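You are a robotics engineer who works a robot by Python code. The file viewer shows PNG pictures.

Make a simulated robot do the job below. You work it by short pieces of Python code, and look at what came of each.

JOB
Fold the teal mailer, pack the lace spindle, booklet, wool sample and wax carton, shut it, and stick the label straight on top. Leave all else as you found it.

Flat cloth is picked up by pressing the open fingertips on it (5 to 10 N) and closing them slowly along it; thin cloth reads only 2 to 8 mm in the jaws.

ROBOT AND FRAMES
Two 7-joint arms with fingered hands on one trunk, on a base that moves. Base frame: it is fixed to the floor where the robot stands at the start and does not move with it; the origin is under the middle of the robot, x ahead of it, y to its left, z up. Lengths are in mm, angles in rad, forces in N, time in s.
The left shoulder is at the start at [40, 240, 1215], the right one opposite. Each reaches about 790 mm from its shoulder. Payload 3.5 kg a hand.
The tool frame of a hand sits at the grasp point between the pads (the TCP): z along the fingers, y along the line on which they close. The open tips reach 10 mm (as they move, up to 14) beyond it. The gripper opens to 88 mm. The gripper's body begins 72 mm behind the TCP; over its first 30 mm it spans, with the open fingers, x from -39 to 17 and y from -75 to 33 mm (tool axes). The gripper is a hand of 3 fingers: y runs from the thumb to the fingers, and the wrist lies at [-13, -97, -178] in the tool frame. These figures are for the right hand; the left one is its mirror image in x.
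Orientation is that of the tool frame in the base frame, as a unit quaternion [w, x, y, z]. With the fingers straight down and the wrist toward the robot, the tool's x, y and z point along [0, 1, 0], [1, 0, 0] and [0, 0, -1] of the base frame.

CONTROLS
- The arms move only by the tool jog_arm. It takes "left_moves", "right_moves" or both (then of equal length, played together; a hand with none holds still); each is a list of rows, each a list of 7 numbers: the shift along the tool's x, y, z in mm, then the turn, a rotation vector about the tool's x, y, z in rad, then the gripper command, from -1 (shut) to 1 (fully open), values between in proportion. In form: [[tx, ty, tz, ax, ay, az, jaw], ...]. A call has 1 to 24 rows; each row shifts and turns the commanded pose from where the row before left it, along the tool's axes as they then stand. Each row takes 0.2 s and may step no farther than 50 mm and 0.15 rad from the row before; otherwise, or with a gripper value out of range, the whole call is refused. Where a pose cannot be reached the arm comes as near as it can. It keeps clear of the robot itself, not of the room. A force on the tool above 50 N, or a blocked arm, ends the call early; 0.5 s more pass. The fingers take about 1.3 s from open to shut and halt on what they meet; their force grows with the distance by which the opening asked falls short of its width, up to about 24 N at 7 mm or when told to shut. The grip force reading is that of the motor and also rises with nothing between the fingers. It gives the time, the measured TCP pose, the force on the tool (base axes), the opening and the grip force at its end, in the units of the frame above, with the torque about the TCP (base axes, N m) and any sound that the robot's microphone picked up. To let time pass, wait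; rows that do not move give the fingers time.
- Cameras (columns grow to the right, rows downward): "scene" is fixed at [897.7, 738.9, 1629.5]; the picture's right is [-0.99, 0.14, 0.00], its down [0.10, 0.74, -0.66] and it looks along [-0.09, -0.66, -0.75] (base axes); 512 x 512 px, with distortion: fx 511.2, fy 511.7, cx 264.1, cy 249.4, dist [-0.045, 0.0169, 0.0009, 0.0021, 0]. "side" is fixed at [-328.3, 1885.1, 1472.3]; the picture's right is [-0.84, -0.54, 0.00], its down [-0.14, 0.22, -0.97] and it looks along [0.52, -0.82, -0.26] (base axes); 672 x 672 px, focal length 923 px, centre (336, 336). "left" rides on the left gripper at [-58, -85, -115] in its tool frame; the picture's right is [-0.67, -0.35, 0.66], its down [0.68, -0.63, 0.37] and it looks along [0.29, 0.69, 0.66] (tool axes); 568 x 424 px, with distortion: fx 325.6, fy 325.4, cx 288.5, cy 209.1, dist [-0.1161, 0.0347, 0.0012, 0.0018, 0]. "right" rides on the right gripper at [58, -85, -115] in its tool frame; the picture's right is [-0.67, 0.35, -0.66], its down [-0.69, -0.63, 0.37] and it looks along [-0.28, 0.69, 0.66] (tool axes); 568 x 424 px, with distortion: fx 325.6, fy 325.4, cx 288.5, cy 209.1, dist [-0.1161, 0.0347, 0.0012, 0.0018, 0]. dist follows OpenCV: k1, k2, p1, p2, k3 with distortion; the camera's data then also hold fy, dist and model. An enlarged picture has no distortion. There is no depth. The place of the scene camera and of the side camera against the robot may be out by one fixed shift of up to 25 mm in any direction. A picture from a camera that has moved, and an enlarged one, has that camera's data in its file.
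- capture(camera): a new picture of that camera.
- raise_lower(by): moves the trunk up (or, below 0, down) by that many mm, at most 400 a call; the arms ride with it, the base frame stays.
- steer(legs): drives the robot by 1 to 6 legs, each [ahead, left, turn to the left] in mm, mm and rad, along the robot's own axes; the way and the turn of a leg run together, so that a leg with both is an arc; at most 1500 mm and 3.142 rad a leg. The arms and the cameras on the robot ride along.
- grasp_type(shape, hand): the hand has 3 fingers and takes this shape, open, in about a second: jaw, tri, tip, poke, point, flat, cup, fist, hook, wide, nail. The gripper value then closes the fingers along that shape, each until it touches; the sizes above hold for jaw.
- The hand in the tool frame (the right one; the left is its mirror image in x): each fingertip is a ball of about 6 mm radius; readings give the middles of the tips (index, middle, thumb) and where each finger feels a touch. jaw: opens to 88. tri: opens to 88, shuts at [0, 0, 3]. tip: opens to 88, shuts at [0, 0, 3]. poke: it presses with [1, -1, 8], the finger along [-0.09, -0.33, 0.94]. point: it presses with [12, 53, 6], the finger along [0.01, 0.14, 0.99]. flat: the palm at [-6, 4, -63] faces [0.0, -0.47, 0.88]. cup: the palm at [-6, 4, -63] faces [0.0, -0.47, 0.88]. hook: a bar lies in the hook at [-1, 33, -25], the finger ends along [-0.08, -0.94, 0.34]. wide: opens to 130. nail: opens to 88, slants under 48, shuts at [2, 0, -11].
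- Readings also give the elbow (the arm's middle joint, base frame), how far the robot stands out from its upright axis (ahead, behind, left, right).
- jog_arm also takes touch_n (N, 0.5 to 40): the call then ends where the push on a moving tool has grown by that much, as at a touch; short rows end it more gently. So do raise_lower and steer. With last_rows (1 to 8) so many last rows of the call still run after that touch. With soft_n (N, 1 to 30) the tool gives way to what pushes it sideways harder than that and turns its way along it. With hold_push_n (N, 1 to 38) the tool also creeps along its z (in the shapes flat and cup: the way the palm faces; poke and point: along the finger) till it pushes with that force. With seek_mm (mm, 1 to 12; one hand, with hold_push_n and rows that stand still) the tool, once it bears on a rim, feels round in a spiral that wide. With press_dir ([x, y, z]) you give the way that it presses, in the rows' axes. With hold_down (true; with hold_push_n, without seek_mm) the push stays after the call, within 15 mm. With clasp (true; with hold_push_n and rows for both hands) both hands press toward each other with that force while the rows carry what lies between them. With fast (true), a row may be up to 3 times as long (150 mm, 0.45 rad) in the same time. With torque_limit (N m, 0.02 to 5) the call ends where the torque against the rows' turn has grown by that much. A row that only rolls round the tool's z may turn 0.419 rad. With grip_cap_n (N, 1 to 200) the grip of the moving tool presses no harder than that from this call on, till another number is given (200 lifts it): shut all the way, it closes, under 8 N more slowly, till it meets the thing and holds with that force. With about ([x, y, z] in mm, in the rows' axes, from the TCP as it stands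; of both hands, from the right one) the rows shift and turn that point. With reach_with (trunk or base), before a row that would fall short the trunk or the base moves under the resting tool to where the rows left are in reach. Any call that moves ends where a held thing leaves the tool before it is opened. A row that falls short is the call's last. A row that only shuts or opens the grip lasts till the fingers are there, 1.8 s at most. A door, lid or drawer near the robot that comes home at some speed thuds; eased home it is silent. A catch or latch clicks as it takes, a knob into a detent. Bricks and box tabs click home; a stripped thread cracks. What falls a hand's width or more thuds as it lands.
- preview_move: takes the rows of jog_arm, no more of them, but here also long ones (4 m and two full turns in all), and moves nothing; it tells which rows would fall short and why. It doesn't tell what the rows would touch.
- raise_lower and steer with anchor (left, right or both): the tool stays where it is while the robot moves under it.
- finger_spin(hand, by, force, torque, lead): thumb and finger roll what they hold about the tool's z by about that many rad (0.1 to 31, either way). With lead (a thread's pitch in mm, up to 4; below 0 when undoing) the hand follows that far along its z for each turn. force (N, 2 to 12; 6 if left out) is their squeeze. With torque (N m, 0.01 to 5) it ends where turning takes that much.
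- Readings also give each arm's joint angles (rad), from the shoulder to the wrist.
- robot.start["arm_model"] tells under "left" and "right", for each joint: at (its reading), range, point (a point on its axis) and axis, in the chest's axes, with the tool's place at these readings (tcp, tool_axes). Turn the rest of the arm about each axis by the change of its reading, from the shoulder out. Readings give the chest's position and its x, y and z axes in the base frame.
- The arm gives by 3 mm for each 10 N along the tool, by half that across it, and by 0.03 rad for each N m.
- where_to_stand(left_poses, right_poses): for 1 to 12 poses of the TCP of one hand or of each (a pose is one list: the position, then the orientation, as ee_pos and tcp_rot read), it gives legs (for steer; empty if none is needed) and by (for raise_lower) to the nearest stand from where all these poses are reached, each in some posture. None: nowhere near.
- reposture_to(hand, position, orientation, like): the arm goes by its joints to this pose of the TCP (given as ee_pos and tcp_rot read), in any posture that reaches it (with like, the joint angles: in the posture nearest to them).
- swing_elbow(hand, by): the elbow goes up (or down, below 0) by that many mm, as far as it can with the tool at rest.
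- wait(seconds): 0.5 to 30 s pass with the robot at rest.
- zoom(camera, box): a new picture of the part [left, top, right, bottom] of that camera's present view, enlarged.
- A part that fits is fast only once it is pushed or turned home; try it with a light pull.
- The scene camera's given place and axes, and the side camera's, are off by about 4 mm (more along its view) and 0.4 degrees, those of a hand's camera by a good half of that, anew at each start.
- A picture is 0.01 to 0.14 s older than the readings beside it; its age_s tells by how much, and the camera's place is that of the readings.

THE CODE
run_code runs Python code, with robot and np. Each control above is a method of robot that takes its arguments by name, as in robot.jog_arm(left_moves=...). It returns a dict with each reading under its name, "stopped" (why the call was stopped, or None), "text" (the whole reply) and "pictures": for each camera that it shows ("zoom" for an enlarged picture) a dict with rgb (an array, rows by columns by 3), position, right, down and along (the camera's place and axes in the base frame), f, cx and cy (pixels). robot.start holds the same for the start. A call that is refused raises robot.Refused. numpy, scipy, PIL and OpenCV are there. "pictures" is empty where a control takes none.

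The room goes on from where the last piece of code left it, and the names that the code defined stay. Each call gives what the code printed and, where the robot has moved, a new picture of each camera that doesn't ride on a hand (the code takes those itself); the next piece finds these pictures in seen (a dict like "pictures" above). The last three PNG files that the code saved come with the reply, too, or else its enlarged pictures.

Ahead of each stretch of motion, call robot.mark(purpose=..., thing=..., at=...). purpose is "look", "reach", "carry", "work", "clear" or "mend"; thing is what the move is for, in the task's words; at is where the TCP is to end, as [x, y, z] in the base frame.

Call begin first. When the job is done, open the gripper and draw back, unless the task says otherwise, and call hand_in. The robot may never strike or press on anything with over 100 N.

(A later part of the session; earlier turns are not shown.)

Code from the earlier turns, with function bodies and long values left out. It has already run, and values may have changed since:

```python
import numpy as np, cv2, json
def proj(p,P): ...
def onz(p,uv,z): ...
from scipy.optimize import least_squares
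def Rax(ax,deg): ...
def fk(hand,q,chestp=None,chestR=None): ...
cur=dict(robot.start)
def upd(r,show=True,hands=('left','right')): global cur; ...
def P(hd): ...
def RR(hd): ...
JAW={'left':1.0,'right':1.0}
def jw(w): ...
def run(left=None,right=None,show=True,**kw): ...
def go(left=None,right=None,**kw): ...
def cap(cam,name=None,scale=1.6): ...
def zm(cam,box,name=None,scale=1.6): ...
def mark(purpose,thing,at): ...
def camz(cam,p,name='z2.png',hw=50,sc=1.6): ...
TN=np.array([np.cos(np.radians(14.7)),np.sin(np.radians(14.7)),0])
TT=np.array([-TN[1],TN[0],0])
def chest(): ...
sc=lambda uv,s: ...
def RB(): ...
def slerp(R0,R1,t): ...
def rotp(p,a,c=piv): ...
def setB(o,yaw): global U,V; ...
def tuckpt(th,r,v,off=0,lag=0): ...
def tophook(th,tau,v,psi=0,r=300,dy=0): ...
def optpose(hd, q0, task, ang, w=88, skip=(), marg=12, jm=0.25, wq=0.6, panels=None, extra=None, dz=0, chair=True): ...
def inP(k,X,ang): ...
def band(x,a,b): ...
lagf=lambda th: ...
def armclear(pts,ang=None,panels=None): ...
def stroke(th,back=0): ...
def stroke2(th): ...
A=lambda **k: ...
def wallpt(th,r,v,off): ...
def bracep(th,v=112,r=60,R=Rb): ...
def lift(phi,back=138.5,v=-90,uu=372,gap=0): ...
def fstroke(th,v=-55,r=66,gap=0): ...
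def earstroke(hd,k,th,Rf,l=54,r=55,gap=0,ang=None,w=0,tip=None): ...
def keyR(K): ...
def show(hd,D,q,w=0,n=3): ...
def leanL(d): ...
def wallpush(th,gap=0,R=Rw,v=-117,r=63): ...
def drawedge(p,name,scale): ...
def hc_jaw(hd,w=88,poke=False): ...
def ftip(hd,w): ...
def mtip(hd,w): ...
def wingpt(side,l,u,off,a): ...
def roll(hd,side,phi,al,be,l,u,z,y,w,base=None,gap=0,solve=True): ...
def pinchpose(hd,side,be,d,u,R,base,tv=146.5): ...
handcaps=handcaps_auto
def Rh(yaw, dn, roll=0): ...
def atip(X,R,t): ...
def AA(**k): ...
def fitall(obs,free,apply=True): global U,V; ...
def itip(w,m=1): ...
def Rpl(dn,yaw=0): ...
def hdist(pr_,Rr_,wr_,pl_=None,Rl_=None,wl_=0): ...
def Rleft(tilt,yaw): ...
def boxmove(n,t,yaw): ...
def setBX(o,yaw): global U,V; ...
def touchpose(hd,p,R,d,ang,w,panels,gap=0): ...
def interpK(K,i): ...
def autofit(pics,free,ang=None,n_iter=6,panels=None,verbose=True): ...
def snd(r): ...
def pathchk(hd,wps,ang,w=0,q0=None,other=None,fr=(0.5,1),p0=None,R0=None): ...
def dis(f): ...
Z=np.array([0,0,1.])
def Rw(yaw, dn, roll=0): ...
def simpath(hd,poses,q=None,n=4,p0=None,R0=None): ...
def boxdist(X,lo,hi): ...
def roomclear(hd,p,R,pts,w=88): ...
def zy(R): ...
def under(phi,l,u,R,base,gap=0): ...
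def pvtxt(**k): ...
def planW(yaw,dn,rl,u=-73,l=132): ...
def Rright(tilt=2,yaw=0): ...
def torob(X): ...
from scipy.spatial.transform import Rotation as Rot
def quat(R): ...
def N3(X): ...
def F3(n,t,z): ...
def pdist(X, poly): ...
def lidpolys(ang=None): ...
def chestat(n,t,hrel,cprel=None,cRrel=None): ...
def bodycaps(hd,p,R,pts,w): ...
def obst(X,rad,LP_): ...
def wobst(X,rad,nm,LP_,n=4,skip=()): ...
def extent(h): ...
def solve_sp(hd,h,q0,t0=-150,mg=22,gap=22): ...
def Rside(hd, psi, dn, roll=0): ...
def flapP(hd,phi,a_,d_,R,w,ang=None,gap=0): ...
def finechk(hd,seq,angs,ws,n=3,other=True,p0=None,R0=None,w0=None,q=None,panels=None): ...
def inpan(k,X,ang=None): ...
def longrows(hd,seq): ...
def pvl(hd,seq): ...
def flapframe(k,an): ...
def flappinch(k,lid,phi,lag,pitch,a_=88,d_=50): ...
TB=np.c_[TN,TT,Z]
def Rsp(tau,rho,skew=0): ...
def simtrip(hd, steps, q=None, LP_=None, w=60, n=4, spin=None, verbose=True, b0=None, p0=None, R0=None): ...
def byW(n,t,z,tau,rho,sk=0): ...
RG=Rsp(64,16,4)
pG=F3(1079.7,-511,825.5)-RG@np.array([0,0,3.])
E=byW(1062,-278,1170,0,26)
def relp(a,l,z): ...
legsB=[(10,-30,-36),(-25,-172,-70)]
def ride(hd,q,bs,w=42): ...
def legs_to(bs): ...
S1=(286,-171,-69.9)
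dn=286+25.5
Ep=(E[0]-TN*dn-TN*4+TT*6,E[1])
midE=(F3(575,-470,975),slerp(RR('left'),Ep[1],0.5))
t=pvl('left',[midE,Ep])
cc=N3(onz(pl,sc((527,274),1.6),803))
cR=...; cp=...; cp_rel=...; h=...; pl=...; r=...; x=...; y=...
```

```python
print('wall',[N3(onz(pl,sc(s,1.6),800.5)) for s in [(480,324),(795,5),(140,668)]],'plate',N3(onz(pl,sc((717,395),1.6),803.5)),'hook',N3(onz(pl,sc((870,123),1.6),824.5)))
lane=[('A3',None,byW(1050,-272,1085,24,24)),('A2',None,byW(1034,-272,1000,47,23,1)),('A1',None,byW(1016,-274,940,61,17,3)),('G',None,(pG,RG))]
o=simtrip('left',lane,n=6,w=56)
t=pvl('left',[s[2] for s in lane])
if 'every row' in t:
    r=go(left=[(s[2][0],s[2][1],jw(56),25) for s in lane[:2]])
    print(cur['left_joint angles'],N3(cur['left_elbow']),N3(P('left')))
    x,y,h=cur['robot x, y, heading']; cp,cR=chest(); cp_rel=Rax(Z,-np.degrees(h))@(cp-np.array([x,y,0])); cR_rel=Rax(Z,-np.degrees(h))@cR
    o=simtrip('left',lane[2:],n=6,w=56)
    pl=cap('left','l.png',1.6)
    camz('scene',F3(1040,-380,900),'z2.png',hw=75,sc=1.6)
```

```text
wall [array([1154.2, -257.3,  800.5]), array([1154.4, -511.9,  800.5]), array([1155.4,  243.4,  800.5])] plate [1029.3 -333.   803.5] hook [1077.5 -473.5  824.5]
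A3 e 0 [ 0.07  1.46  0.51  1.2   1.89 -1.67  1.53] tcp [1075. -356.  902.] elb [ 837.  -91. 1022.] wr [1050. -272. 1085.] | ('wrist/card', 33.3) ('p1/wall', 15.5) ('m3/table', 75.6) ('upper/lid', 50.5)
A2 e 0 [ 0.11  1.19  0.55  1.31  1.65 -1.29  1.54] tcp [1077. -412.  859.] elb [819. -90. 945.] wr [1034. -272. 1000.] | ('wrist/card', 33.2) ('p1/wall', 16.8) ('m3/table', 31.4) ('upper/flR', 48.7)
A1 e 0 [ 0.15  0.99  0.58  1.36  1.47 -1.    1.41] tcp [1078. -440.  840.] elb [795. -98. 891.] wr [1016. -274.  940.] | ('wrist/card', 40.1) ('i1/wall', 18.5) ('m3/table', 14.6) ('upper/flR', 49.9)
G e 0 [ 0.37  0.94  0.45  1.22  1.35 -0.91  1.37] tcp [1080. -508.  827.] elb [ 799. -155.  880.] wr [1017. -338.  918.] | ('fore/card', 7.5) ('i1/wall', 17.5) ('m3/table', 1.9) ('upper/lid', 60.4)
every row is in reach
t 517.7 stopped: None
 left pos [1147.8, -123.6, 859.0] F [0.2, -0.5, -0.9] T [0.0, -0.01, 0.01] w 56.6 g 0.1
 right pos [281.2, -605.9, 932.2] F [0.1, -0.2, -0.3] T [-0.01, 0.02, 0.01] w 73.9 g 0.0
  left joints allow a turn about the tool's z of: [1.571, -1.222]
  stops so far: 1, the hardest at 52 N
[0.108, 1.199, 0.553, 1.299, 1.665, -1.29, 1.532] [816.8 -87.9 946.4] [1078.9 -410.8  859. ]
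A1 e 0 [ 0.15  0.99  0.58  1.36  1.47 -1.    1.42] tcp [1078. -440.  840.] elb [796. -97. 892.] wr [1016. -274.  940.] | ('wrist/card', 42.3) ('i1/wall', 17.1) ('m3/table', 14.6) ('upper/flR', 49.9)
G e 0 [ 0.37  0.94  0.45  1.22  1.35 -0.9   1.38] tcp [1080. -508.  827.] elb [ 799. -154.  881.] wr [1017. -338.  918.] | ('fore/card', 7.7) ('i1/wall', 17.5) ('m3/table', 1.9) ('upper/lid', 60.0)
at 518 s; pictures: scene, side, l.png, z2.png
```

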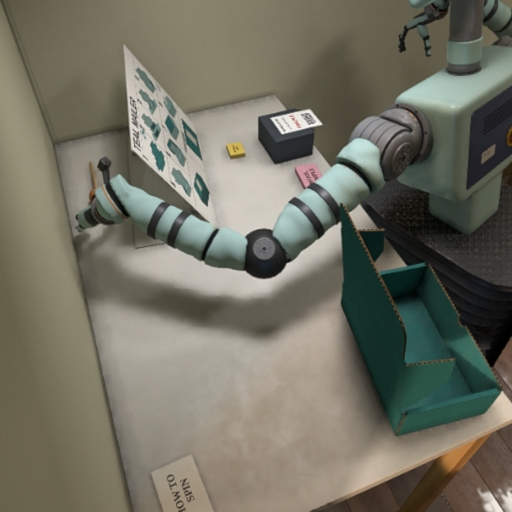

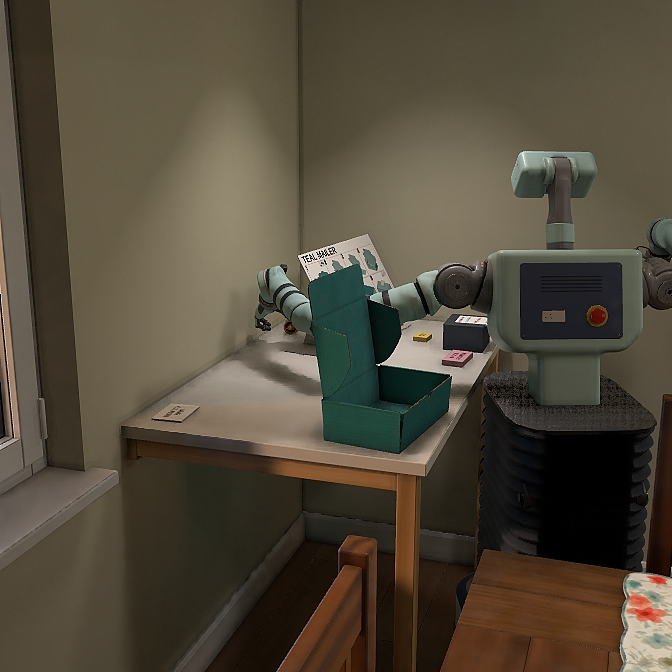

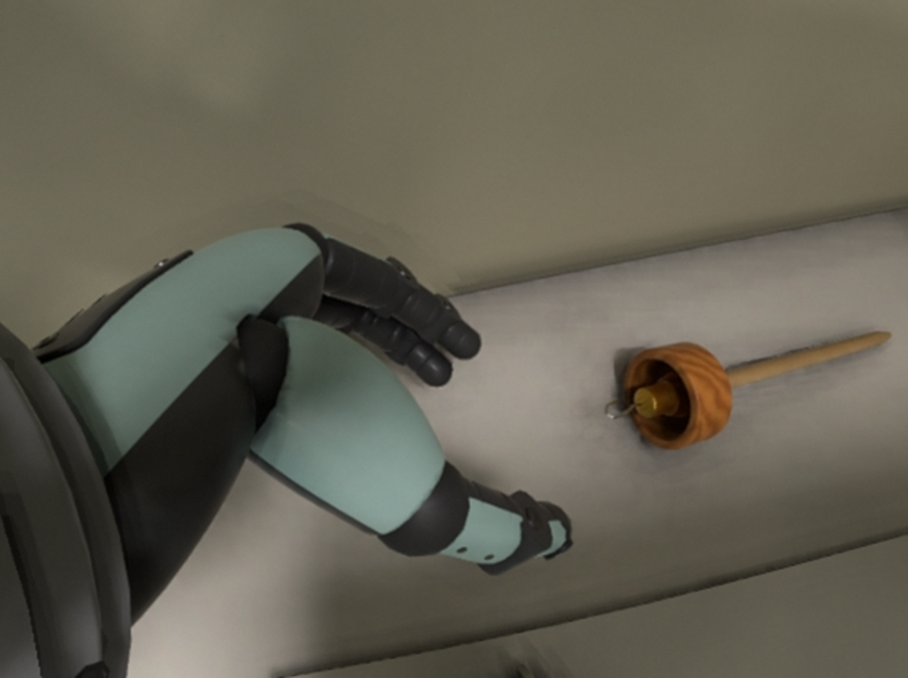

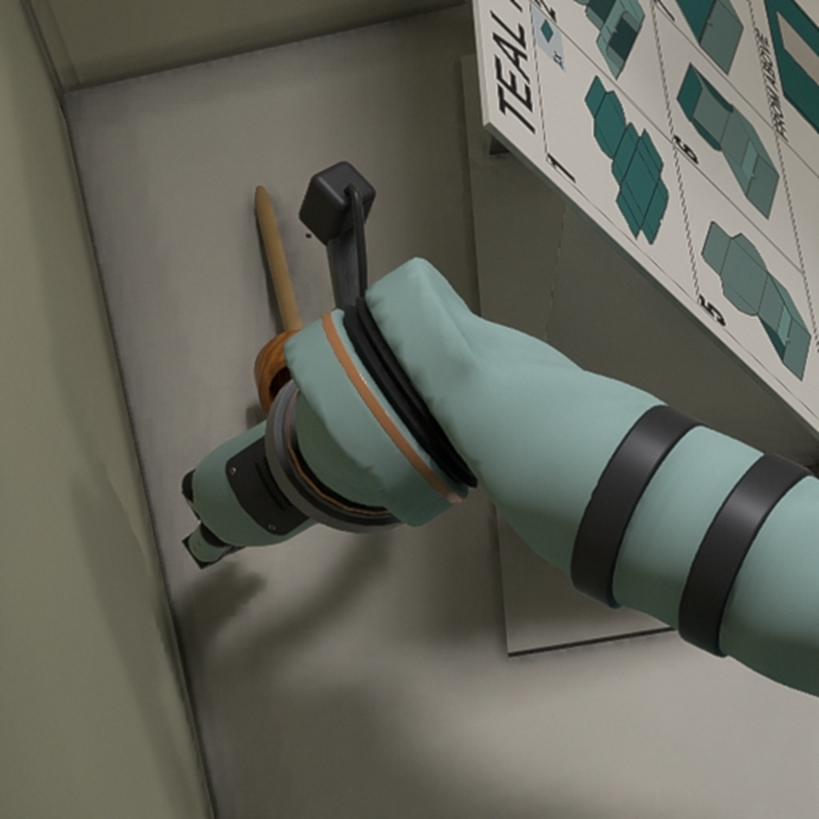

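```python
zl=zm('left',[360,190,480,310],'z1.png',1.6)
print(zl['rgb'].shape)
for nm_,X in (('cap',F3(1079.7,-493.8,823.2)),('front',F3(1080,-501.3,822.4)),('tip',F3(1076.6,-679.5,803))):
    print(nm_,(proj(pl,X)[0]*1.6).round(0))
print('cap',N3(onz(pl,sc((644,404),1.6),823.2)),'tip',N3(onz(pl,sc((889,335),1.6),803)))
def swingq(hd,q,dz):
    cp,cR=chest(); p,R,pts=fk(hd,q,cp,cR); z0=pts[3][2]
    def f(x):
        p2,R2,pt2=fk(hd,x,cp,cR); return np.r_[p2-p,Rot.from_matrix(R.T@R2).as_rotvec()*200,(pt2[3][2]-z0-dz)]
    return least_squares(f,q).x
q0=np.array(cur['left_joint angles'])
for tau,sk,dz in ((64,4,0),(67,6,0),(67,6,40),(67,6,65)):
    RG=Rsp(tau,16,sk); pG=F3(1079,-510.5,825.5)-RG@np.array([0,0,3.])
    print(tau,sk,dz); o=simtrip('left',[('A1',None,byW(1018,-276,935,63,17,4)),('G',None,(pG,RG))],q=swingq('left',q0,dz),n=6,w=56)
```

```text
(421, 568, 3)
cap [650. 398.]
front [663. 394.]
tip [890. 331.]
cap [1078.2 -490.1  823.2] tip [1074.4 -676.8  803. ]
64 4 0
A1 e 0 [ 0.17  0.98  0.58  1.34  1.49 -0.98  1.38] tcp [1079. -445.  840.] elb [ 794. -102.  888.] wr [1018. -276.  935.] | ('wrist/card', 42.6) ('i1/wall', 16.9) ('m3/table', 15.0) ('upper/flR', 50.6)
G e 0 [ 0.36  0.94  0.45  1.23  1.35 -0.91  1.38] tcp [1080. -508.  827.] elb [ 799. -154.  880.] wr [1016. -338.  918.] | ('fore/card', 7.7) ('i1/wall', 18.2) ('m3/table', 1.9) ('upper/lid', 63.3)
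67 6 0
A1 e 0 [ 0.17  0.98  0.58  1.34  1.49 -0.98  1.38] tcp [1079. -445.  840.] elb [ 794. -102.  888.] wr [1018. -276.  935.] | ('wrist/card', 42.6) ('i1/wall', 16.9) ('m3/table', 15.0) ('upper/flR', 50.6)
G e 0 [ 0.37  0.92  0.48  1.2   1.42 -0.88  1.28] tcp [1080. -508.  827.] elb [ 796. -156.  875.] wr [1020. -332.  909.] | ('fore/card', 13.4) ('i1/wall', 17.6) ('m3/table', 1.7) ('upper/lid', 63.5)
67 6 40
A1 e 0 [ 0.06  1.13  0.43  1.33  1.6  -0.77  1.38] tcp [1079. -445.  840.] elb [808. -80. 925.] wr [1018. -276.  935.] | ('wrist/card', 42.6) ('i1/wall', 16.9) ('m3/table', 15.0) ('upper/flR', 38.5)
G e 0 [ 0.3   1.06  0.29  1.19  1.54 -0.71  1.3 ] tcp [1080. -508.  827.] elb [ 811. -136.  904.] wr [1020. -332.  909.] | ('wrist/rib', 15.7) ('i1/wall', 17.6) ('m3/table', 1.7) ('upper/lid', 48.7)
67 6 65
A1 e 0 [ 0.01  1.23  0.33  1.33  1.68 -0.64  1.37] tcp [1079. -445.  840.] elb [816. -73. 951.] wr [1018. -276.  935.] | ('wrist/card', 42.6) ('i1/wall', 16.9) ('m3/table', 15.0) ('upper/flR', 34.6)
G e 0 [ 0.28  1.14  0.18  1.19  1.62 -0.6   1.3 ] tcp [1080. -508.  827.] elb [ 819. -127.  923.] wr [1020. -332.  909.] | ('wrist/rib', 15.7) ('i1/wall', 17.6) ('m3/table', 1.7) ('upper/flR', 43.6)
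at 518 s; pictures: z1.png
```

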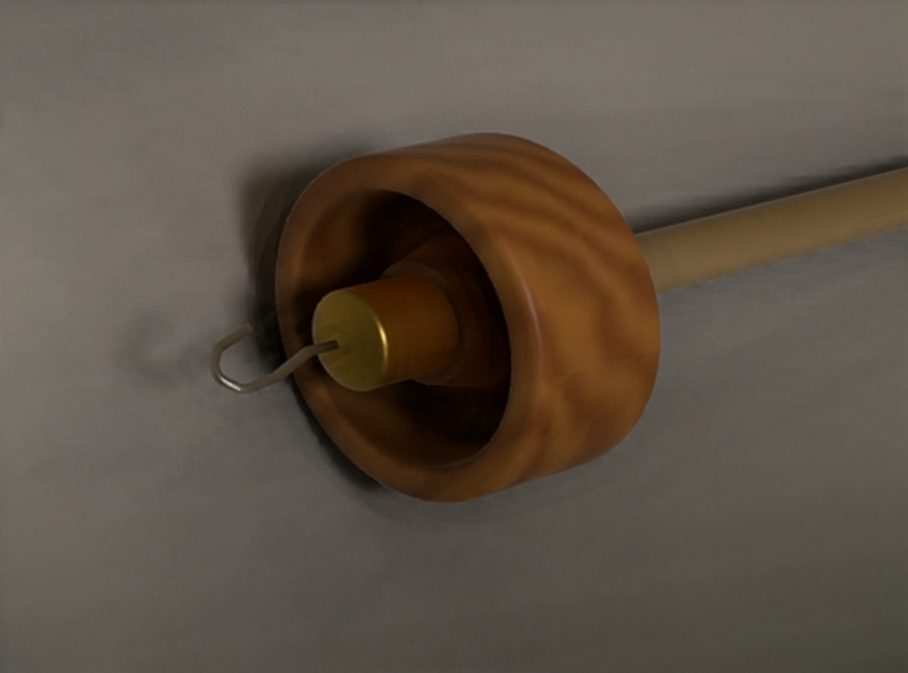

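```python
import inspect
print(N3(P('left')), JAW)
PL=cap('left','L_a2.png',1.5)
```

```text
[1078.9 -410.8  859. ] {'left': 0.2727272727272727, 'right': 0.7045454545454546}
at 518 s; pictures: L_a2.png
```

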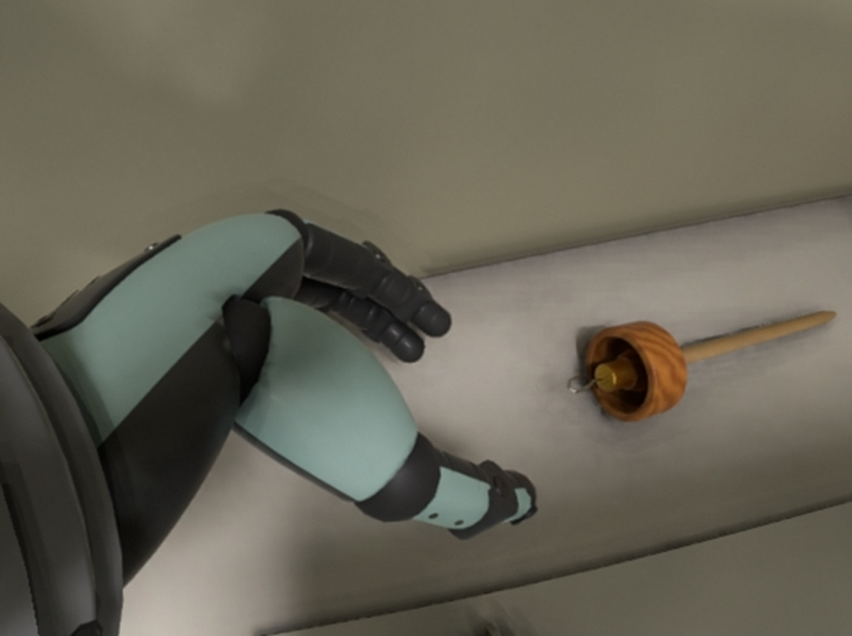

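```python
A1=byW(1018,-276,935,63,17,4)
RG=Rsp(67,16,6); pG=F3(1078.7,-509.5,825.5)-RG@np.array([0,0,3.])
print(N3(A1[0]),N3(pG))
_=simtrip('left',[('A1',None,A1),('G',None,(pG,RG))],w=56,n=4)
print(pvl('left',[A1,(pG,RG)]))
```

```text
[1078.9 -445.2  840.4] [1079.3 -506.8  826.6]
A1 e 0 [ 0.17  0.98  0.58  1.34  1.49 -0.98  1.38] tcp [1079. -445.  840.] elb [ 794. -102.  888.] wr [1018. -276.  935.] | ('wrist/card', 43.1) ('i1/wall', 17.1) ('m3/table', 15.0) ('upper/lid', 50.7)
G e 0 [ 0.37  0.92  0.48  1.2   1.42 -0.88  1.28] tcp [1079. -507.  827.] elb [ 796. -155.  875.] wr [1020. -331.  909.] | ('fore/card', 13.8) ('i1/wall', 17.9) ('m3/table', 1.7) ('upper/lid', 66.5)
every row is in reach
every row is in reach
at 518 s; pictures: scene, side
```

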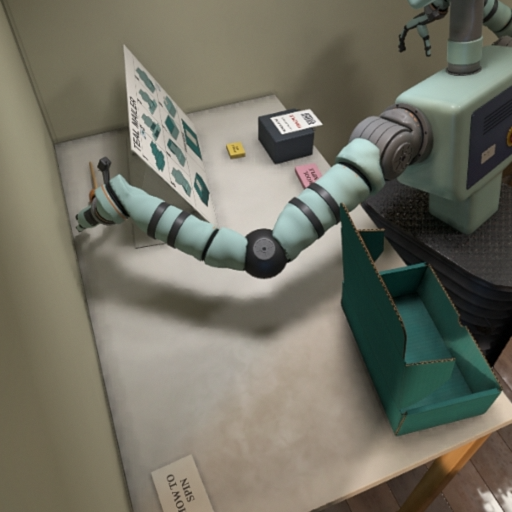

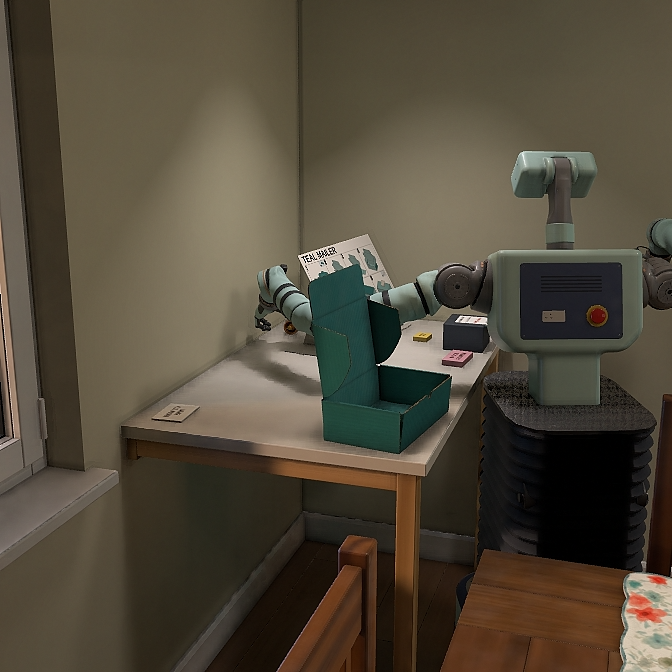

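```python
mark('reach','lace spindle',pG)
r=go(left=[(A1[0],A1[1],jw(58),18)],touch_n=6)
print(N3(P('left')), N3(np.array(cur['left_elbow'])) if 'left_elbow' in cur else [k for k in cur if 'elb' in k])
PL1=cap('left','L_a1.png',1.5)
```

```text
t 519.6 stopped: None
 left pos [1155.7, -158.5, 841.3] F [0.4, -0.3, 0.9] T [0.0, 0.03, -0.02] w 58.5 g 0.1
 right pos [281.1, -606.0, 932.0] F [-0.5, 1.1, -0.5] T [-0.03, -0.01, 0.02] w 73.9 g 0.0
  left joints allow a turn about the tool's z of: [1.396, -1.396]
  stops so far: 1, the hardest at 52 N
[1077.7 -446.6  841.3] [ 791.2 -104.3  883.7]
at 520 s; pictures: scene, side, L_a1.png
```

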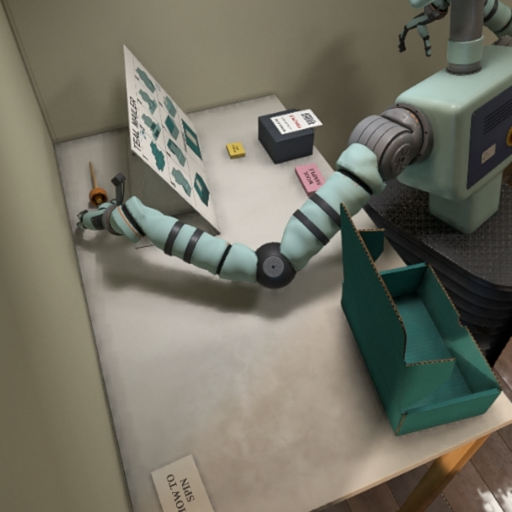

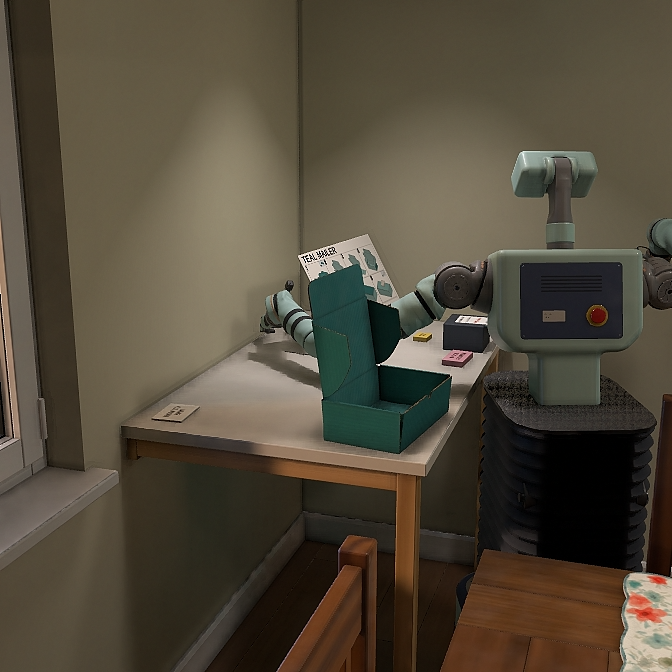

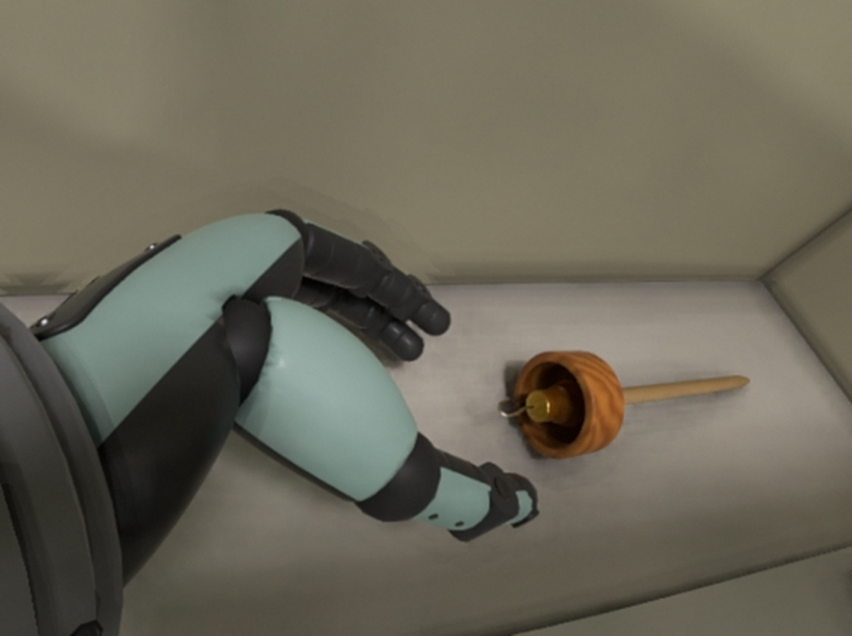

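```python
import cv2
from PIL import Image
Z1=zm('left',[270,180,530,374],'zz.png',1.0)
print(Z1['rgb'].shape)
def drawm(pic,name,c0,s=1.5):
    im=cv2.resize(pic['rgb'],None,fx=s,fy=s,interpolation=cv2.INTER_CUBIC).copy()
    ax=TB@np.array([-0.018,-0.9935,-0.111]); e1=np.cross(ax,Z); e1/=np.linalg.norm(e1); e2=np.cross(ax,e1)
    for d,col in ((-10,(255,0,0)),(0,(255,255,0)),(10,(0,255,0))):
        pts=np.array([c0+ax*d+21.5*(np.cos(a)*e1+np.sin(a)*e2) for a in np.linspace(0,2*np.pi,50)])
        uv=(proj(pic,pts)+0.5)*s-0.5
        cv2.polylines(im,[uv.round().astype(np.int32)],False,col,1)
    for t in cur['left_fingertips']:
        for (p_,R_,col) in ((P('left'),RR('left'),(0,255,255)),(pG,RG,(255,0,255))):
            uv=((proj(pic,p_+R_@np.array(t))+0.5)*s-0.5)[0]
            cv2.circle(im,tuple(int(round(x)) for x in uv),4,col,1)
    uv=((proj(pic,c0+ax*168)+0.5)*s-0.5)[0]; cv2.circle(im,tuple(int(round(x)) for x in uv),3,(255,0,0),1)
    Image.fromarray(im).save(name)
drawm(Z1,'ov.png',F3(1078.5,-509,821.8))
print(cur['left_fingertips'])
for t in cur['left_fingertips']: print(N3(pG+RG@np.array(t)))
```

```text
(421, 568, 3)
[[-5.5, 34.4, 3.8], [8.7, 35.4, 2.9], [0.0, -34.9, 2.5]]
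[1112.6 -516.   820.6]
[1110.7 -509.4  808.1]
[1045.4 -505.5  835.3]
at 520 s; pictures: zz.png, ov.png
```

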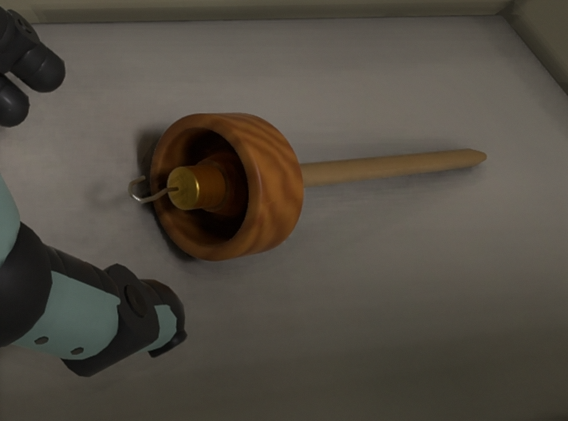

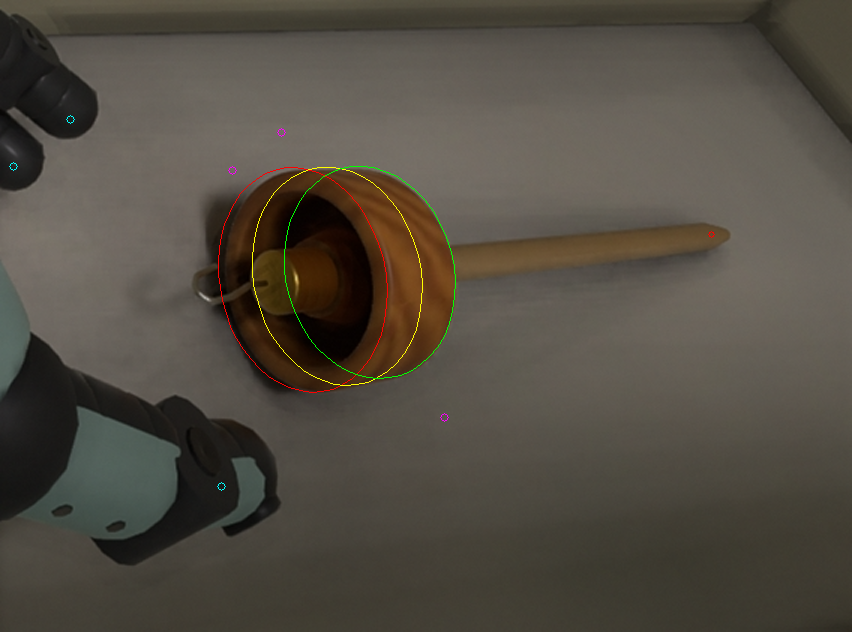

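```python
pG=F3(1078.7,-508.3,825.8)-RG@np.array([0,0,3.])
mark('reach','lace spindle',pG)
r=go(left=[(pG,RG,jw(58),12)],touch_n=4)
print(N3(P('left')), N3(np.array(cur['left_elbow'])), N3(pG))
for t in cur['left_fingertips']: print(N3(P('left')+RR('left')@np.array(t)))
print([ (k,v) for k,v in r.items() if 'touch' in k])
PL2=cap('left','L_g.png',1.5)
```

```text
t 522.5 stopped: None
 left pos [1171.5, -215.4, 827.1] F [0.2, -0.5, 0.8] T [0.0, 0.0, 0.04] w 58.5 g 0.0
 right pos [281.1, -606.1, 932.1] F [0.6, -0.4, -0.9] T [-0.02, 0.03, 0.02] w 73.9 g 0.0
  left joints allow a turn about the tool's z of: [1.222, -1.222]
  stops so far: 1, the hardest at 52 N
[1078.5 -505.6  827.1] [ 792.1 -153.3  878.8] [1079.3 -505.6  826.9]
[1111.8 -514.6  820.8]
[1109.8 -507.9  808.3]
[1044.7 -504.6  836. ]
[]
at 523 s; pictures: scene, side, L_g.png
```

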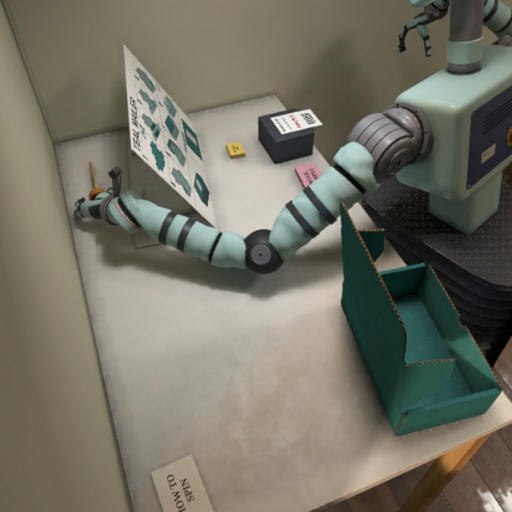

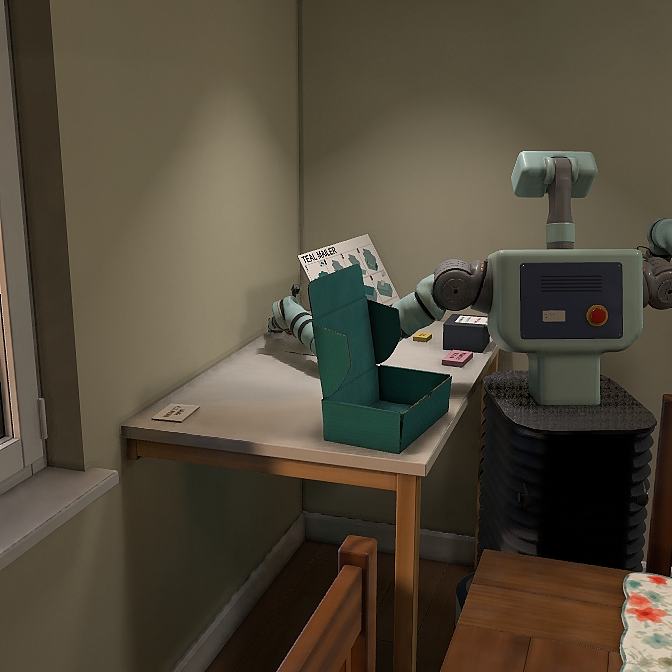

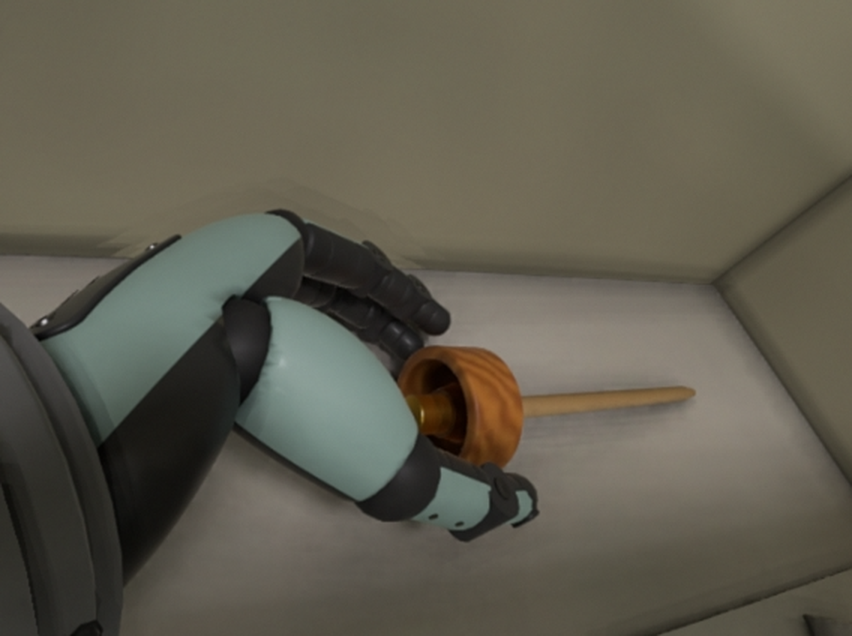

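```python
mark('reach','lace spindle',P('left'))
r=run(left=[[0,0,0,0,0,0,-1.0]],grip_cap_n=7)
print(r['text'])
PL3=cap('left','L_g2.png',1.5)
```

```text
t 524.0 stopped: None
 left pos [1171.4, -215.3, 827.0] F [-0.2, 0.4, -0.5] T [-0.04, 0.01, 0.01] w 36.0 g 4.7
 right pos [281.0, -606.0, 932.1] F [-0.2, 0.1, -0.2] T [-0.02, -0.02, 0.02] w 73.9 g 0.0
  left_mean force: [-0.26, 0.14, 0.09]
  left_touch: [[-4.3, 17.7, 3.5], [7.7, 18.9, 2.6], [1.7, -21.8, 2.8]]
  right_mean force: [-0.09, -0.25, -0.12]
  left joints allow a turn about the tool's z of: [1.222, -1.222]
  stops so far: 1, the hardest at 52 N
t: 524.0
left_ee_pos: [1171.4, -215.3, 827.0]
left_tcp_rot: [0.337, 0.476, 0.68, -0.444]
left_contact_force: [-0.2, 0.4, -0.5]
left_mean force: [-0.26, 0.14, 0.09]
left_torque: [-0.04, 0.01, 0.01]
left_grip_width: 36.0
left_finger_force: 4.7
left_shape: jaw
left_fingertips: [[-5.0, 22.5, 2.7], [9.1, 23.1, 3.0], [0.9, -26.4, 3.0]]
left_touch: [[-4.3, 17.7, 3.5], [7.7, 18.9, 2.6], [1.7, -21.8, 2.8]]
left_joint angles: [0.353, 0.913, 0.496, 1.222, 1.41, -0.899, 1.307]
left_elbow: [807.6, 55.9, 876.0]
right_ee_pos: [281.0, -606.0, 932.1]
right_tcp_rot: [-0.101, 0.949, 0.298, -0.032]
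right_contact_force: [-0.2, 0.1, -0.2]
right_mean force: [-0.09, -0.25, -0.12]
right_torque: [-0.02, -0.02, 0.02]
right_grip_width: 73.9
right_finger_force: 0.0
right_shape: jaw
right_fingertips: [[4.7, 43.5, 3.2], [-9.2, 42.8, 3.3], [-0.5, -45.4, 2.2]]
right_joint angles: [0.45, 1.311, 0.293, 2.361, 2.185, -2.271, 1.63]
right_elbow: [-10.9, -527.9, 981.8]
left joints allow a turn about the tool's z of: [1.222, -1.222]
trunk travel left (down, up): [-141.0, 314.0]
robot x, y, heading: [323.2, -91.5, -0.967]
stands out: [611.0, 265.0, 694.0, 600.0]
chest position: [350.6, -131.4, 1057.1]
chest axes: [[0.5515, -0.7934, -0.2578], [0.8211, 0.5708, -0.0004], [0.1475, -0.2115, 0.9662]]
stops so far: 1, the hardest at 52 N
at 524 s; pictures: scene, side, L_g2.png
```

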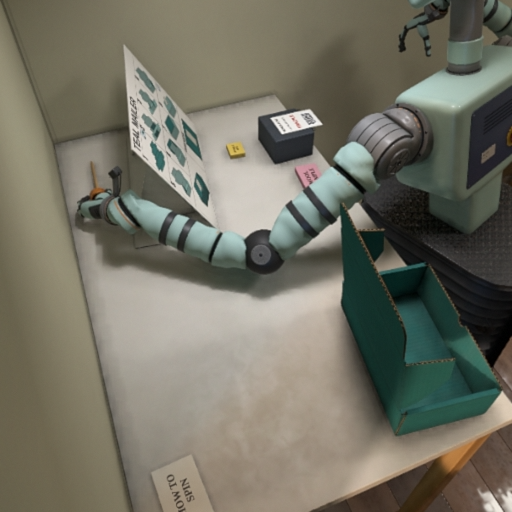

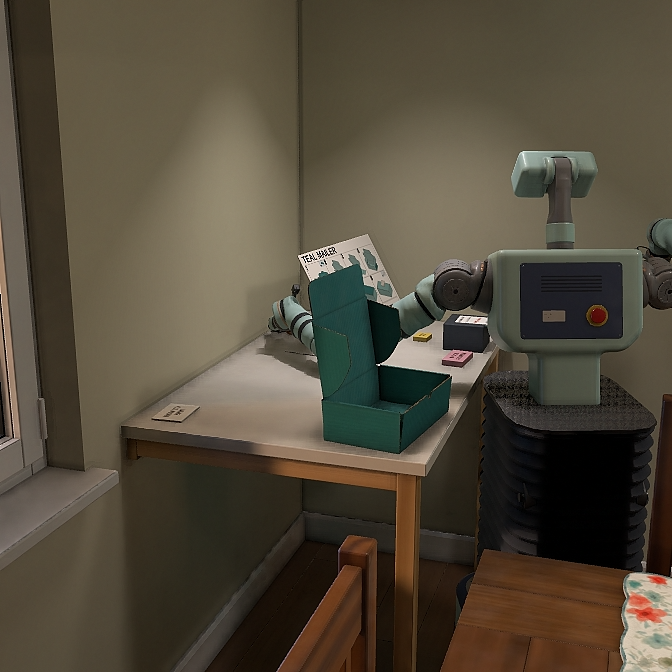

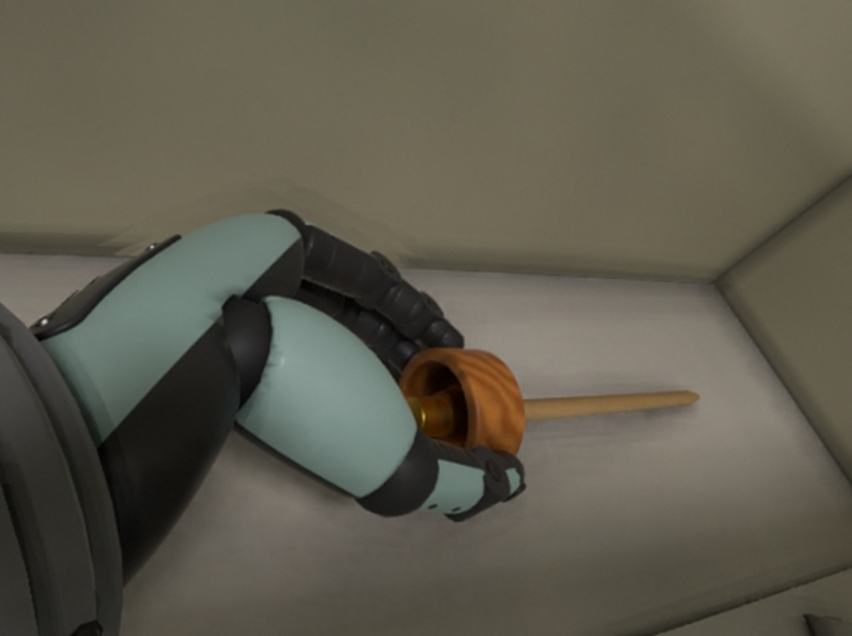

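```python
SPD=RR('left').T@(TB@np.array([-0.022,-0.9935,-0.111]))
print(SPD)
pL=P('left'); 
steps=[('up',None,(pL+TB@np.array([-2,12,14.]),RR('left'))),
('r1',None,byW(1030,-300,955,60,19,2)),('r2',None,byW(1048,-275,1040,43,26,0)),('r3',None,byW(1060,-268,1135,18,27)),('r4',None,byW(1060,-272,1225,-10,24))]
_=simtrip('left',steps,w=40,spin=SPD,n=5)
```

```text
[-0.31  0.1   0.94]
up e 0 [ 0.32  0.93  0.52  1.27  1.42 -0.93  1.35] tcp [1076. -494.  841.] elb [ 796. -141.  878.] wr [1017. -318.  924.] | ('fore/card', 14.1) ('i1/wall', 22.5) ('m3/table', 6.9) ('upper/sR', 85.5)
r1 e 0 [ 0.27  1.04  0.52  1.26  1.46 -1.06  1.46] tcp [1091. -463.  850.] elb [ 808. -125.  902.] wr [1030. -300.  955.] | ('fore/card', 21.2) ('i1/wall', 10.0) ('shaft/table', 8.8) ('upper/flR', 75.3)
r2 e 0 [ 0.17  1.28  0.54  1.23  1.75 -1.46  1.59] tcp [1082. -406.  888.] elb [ 831. -101.  970.] wr [1048. -275. 1040.] | ('fore/card', 33.5) ('i1/wall', 11.2) ('shaft/table', 5.3) ('upper/flR', 58.9)
r3 e 0 [ 0.12  1.57  0.5   1.1   2.05 -1.9   1.54] tcp [1071. -335.  944.] elb [ 841. -102. 1053.] wr [1060. -268. 1135.] | ('shaft/rib', 24.0) ('p1/wall', 12.8) ('shaft/table', 5.2) ('upper/flR', 56.3)
r4 e 0 [ 0.19  1.89  0.2   0.91  2.25 -2.18  1.29] tcp [1076. -254. 1023.] elb [ 830. -122. 1141.] wr [1060. -272. 1225.] | ('shaft/rib', 17.7) ('p2/wall', 11.8) ('shaft/plate', 17.2) ('upper/lid', 62.1)
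at 524 s; pictures: none, as the robot has not moved
```

```python
steps=[('up',None,(pL+TB@np.array([-2,12,16.]),RR('left'))),
('r1',None,byW(1025,-296,965,60,19,2)),('r2',None,byW(1044,-270,1055,43,26,0)),('r3',None,byW(1055,-258,1152,18,27)),('r4',None,byW(1054,-255,1232,-10,24))]
qe,_,pe,Re=simtrip('left',steps,w=40,spin=SPD,n=6)
print(pvl('left',[s[2] for s in steps]))
print('spindle dir',TB.T@(Re@SPD),'tip',N3(pe+Re@SPD*170))
```

```text
up e 0 [ 0.31  0.94  0.52  1.28  1.42 -0.93  1.36] tcp [1076. -494.  843.] elb [ 796. -140.  879.] wr [1017. -318.  926.] | ('fore/card', 13.9) ('i1/wall', 22.4) ('m3/table', 6.7) ('upper/lid', 85.4)
r1 e 0 [ 0.24  1.05  0.54  1.31  1.47 -1.08  1.5 ] tcp [1086. -459.  860.] elb [ 809. -117.  905.] wr [1025. -296.  965.] | ('fore/card', 20.2) ('i1/wall', 15.0) ('shaft/table', 18.8) ('upper/lid', 69.8)
r2 e 0 [ 0.13  1.31  0.58  1.26  1.79 -1.48  1.62] tcp [1078. -401.  903.] elb [831. -94. 978.] wr [1044. -270. 1055.] | ('wrist/card', 29.6) ('i1/wall', 15.8) ('shaft/table', 18.5) ('upper/flR', 53.9)
r3 e 0 [ 0.03  1.59  0.6   1.12  2.1  -1.94  1.56] tcp [1066. -325.  961.] elb [ 838.  -93. 1062.] wr [1055. -258. 1152.] | ('shaft/rib', 18.0) ('p1/wall', 16.9) ('shaft/table', 20.5) ('upper/lid', 49.9)
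r4 e 0 [-0.05  1.8   0.63  0.95  2.19 -2.36  1.4 ] tcp [1070. -237. 1030.] elb [ 832. -109. 1124.] wr [1054. -255. 1232.] | ('shaft/rib', 19.5) ('p2/wall', 17.8) ('shaft/plate', 30.7) ('upper/tuck', 54.5)
every row is in reach
every row is in reach
spindle dir [-0.31 -0.14 -0.94] tip [1018.3 -261.3  870.4]
at 524 s; pictures: scene, side
```

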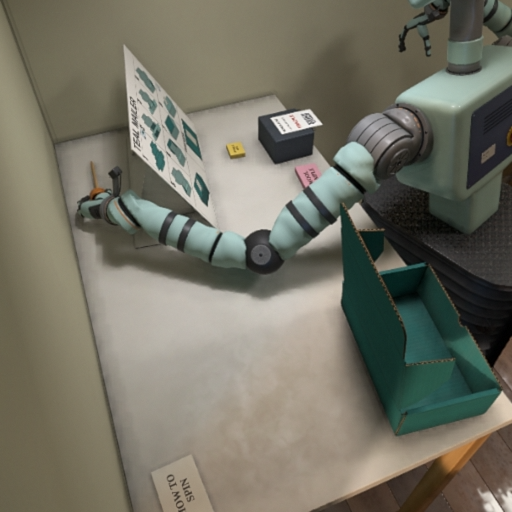

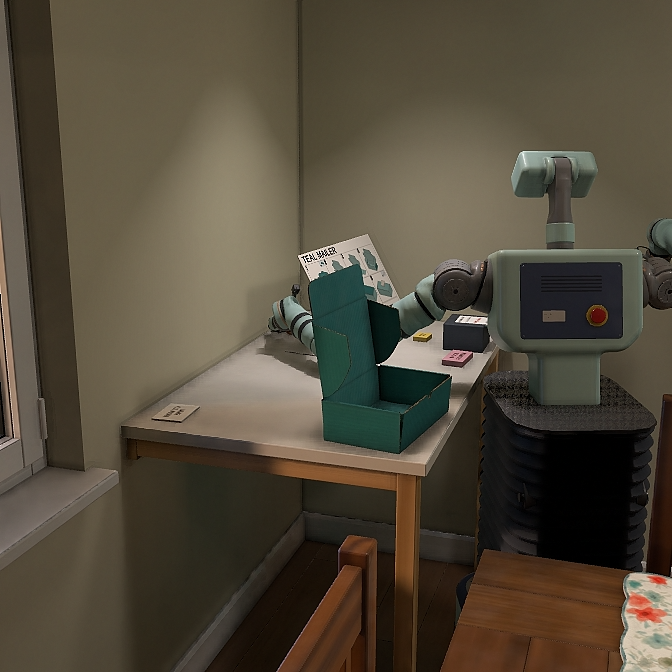

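```python
mark('carry','lace spindle',pe)
r=go(left=[(steps[0][2][0],steps[0][2][1],-1,7),(steps[1][2][0],steps[1][2][1],-1,14)],grip_cap_n=11)
print(N3(P('left')), cur['left_fingertips'], r.get('left_touch'), cur['left_joint angles'])
PL4=cap('left','L_g3.png',1.5)
```

```text
t 525.8 stopped: None
 left pos [1168.0, -168.4, 858.7] F [-0.1, -0.3, 0.1] T [0.03, 0.0, -0.01] w 33.8 g 7.9
 right pos [281.1, -606.0, 932.1] F [-0.3, -0.3, 0.1] T [0.02, 0.01, -0.02] w 73.9 g 0.1
  left_touch: [[-4.5, 17.9, 4.2], [7.6, 19.5, 4.4], [1.2, -22.0, 1.3]]
  left joints allow a turn about the tool's z of: [1.396, -1.222]
  stops so far: 1, the hardest at 52 N
[1087.  -459.3  858.7] [[-5.2, 20.8, 4.1], [9.4, 23.0, 4.5], [0.0, -25.7, 3.5]] [[-4.5, 17.9, 4.2], [7.6, 19.5, 4.4], [1.2, -22.0, 1.3]] [0.23, 1.045, 0.548, 1.304, 1.478, -1.065, 1.482]
at 526 s; pictures: scene, side, L_g3.png
```

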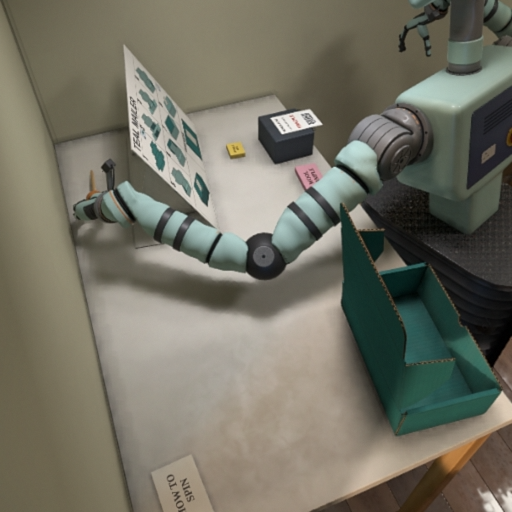

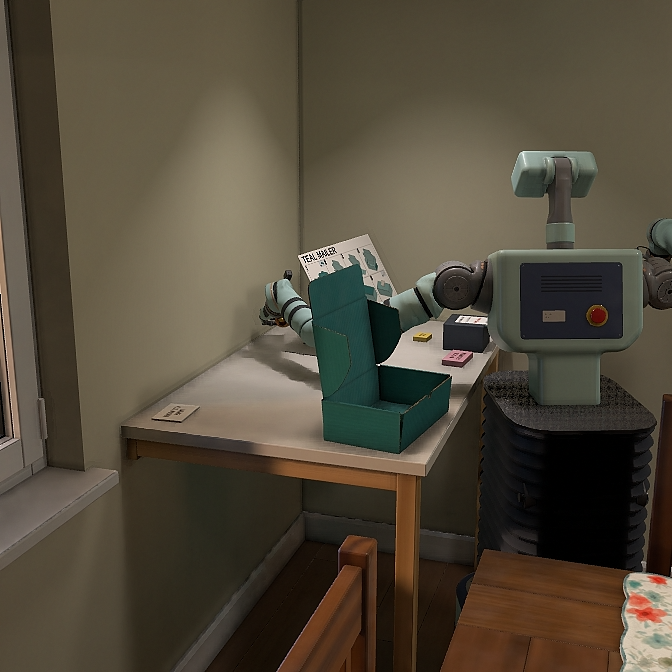

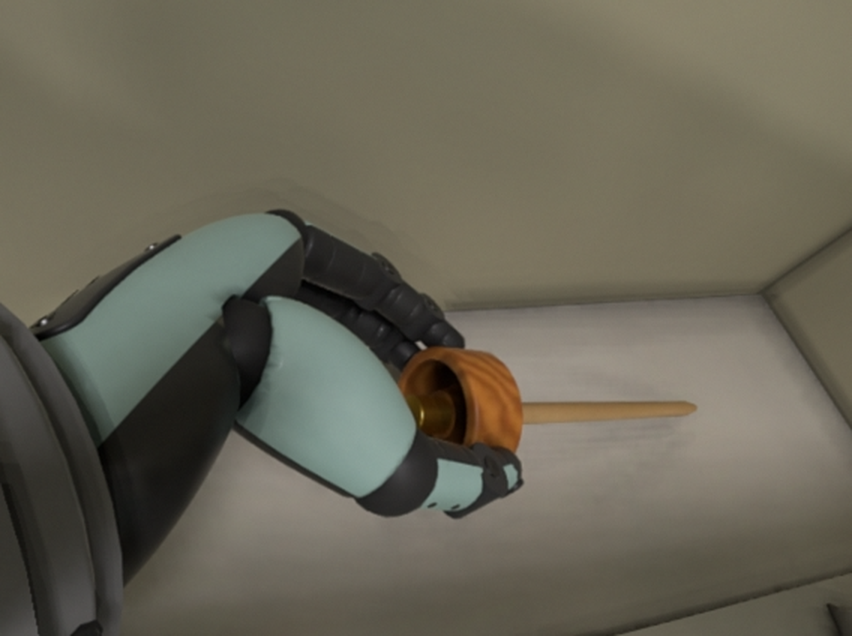

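```python
def ray(pic,uv):
    a=onz(pic,uv,0.0) if False else None
def raydir(pic,uv):
    c=np.array(pic['position'],float)
    x=(uv[0]-pic['cx'])/pic['f']; y=(uv[1]-pic['cy'])/pic.get('fy',pic['f'])
    if pic.get('dist') is not None:
        K=np.array([[pic['f'],0,pic['cx']],[0,pic.get('fy',pic['f']),pic['cy']],[0,0,1.]])
        x,y=cv2.undistortPoints(np.array([[uv]],float),K,np.array(pic['dist'],float))[0,0]
    d=np.array(pic['right'])*x+np.array(pic['down'])*y+np.array(pic['along']); return c,d/np.linalg.norm(d)
def spin_dir(pic,uv,c_tool=(1,-2.5,3),L=175):
    c,d=raydir(pic,uv); W=P('left')+RR('left')@np.array(c_tool)
    b=d@(c-W); cc=(c-W)@(c-W)-L*L; s=-b+np.sqrt(b*b-cc)
    return RR('left').T@(c+s*d-W)/L
SPD2=spin_dir(PL4,sc((697,408),1.5)); print(SPD,SPD2, spin_dir(PL4,sc((699,398),1.5)))
_=simtrip('left',steps[2:],w=40,spin=SPD2,n=6)
```

```text
[-0.31  0.1   0.94] [-0.27  0.08  0.96] [-0.3   0.09  0.95]
r2 e 0 [ 0.13  1.31  0.57  1.26  1.79 -1.48  1.62] tcp [1078. -401.  903.] elb [831. -93. 980.] wr [1044. -270. 1055.] | ('wrist/card', 30.5) ('i1/wall', 14.7) ('shaft/table', 12.7) ('upper/flR', 53.4)
r3 e 0 [ 0.02  1.59  0.6   1.12  2.1  -1.94  1.56] tcp [1066. -325.  961.] elb [ 838.  -93. 1063.] wr [1055. -258. 1152.] | ('shaft/rib', 9.7) ('p1/wall', 16.9) ('shaft/table', 16.6) ('upper/lid', 49.6)
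r4 e 0 [-0.06  1.81  0.63  0.95  2.19 -2.36  1.39] tcp [1070. -237. 1030.] elb [ 832. -108. 1124.] wr [1054. -255. 1232.] | ('shaft/rib', 19.9) ('p2/wall', 17.8) ('shaft/plate', 28.9) ('upper/tuck', 54.3)
at 526 s; pictures: none, as the robot has not moved
```

```python
st2=[('r2',None,byW(1044,-262,1058,43,25,0)),('r3',None,byW(1054,-240,1156,19,24)),('r4',None,byW(1050,-240,1236,-10,20))]
qe,be,pe,Re=simtrip('left',st2,w=40,spin=SPD2,n=8)
print(pvl('left',[s[2] for s in st2]))
print('spindle dir',TB.T@(Re@SPD2),'tip',N3(pe+Re@SPD2*175))
print(be, relp(pe) if 'relp' in globals() else None)
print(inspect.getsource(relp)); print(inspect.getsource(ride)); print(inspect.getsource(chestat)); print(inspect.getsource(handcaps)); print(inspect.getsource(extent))
```

```text
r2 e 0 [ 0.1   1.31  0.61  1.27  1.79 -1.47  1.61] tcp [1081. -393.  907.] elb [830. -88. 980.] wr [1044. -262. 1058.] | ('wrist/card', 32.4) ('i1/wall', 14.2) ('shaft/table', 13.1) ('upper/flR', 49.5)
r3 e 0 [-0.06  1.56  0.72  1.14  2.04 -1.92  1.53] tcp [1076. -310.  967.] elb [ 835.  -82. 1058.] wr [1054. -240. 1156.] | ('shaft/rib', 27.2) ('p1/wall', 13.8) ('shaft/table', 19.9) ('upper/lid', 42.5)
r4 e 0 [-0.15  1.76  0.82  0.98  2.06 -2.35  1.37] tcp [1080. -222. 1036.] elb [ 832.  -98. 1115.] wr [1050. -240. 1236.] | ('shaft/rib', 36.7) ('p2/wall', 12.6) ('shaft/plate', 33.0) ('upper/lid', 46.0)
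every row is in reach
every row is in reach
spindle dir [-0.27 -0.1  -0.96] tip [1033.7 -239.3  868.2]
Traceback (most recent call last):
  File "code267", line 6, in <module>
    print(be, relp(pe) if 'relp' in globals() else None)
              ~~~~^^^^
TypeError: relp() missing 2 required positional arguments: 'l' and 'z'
at 526 s; pictures: scene, side
```

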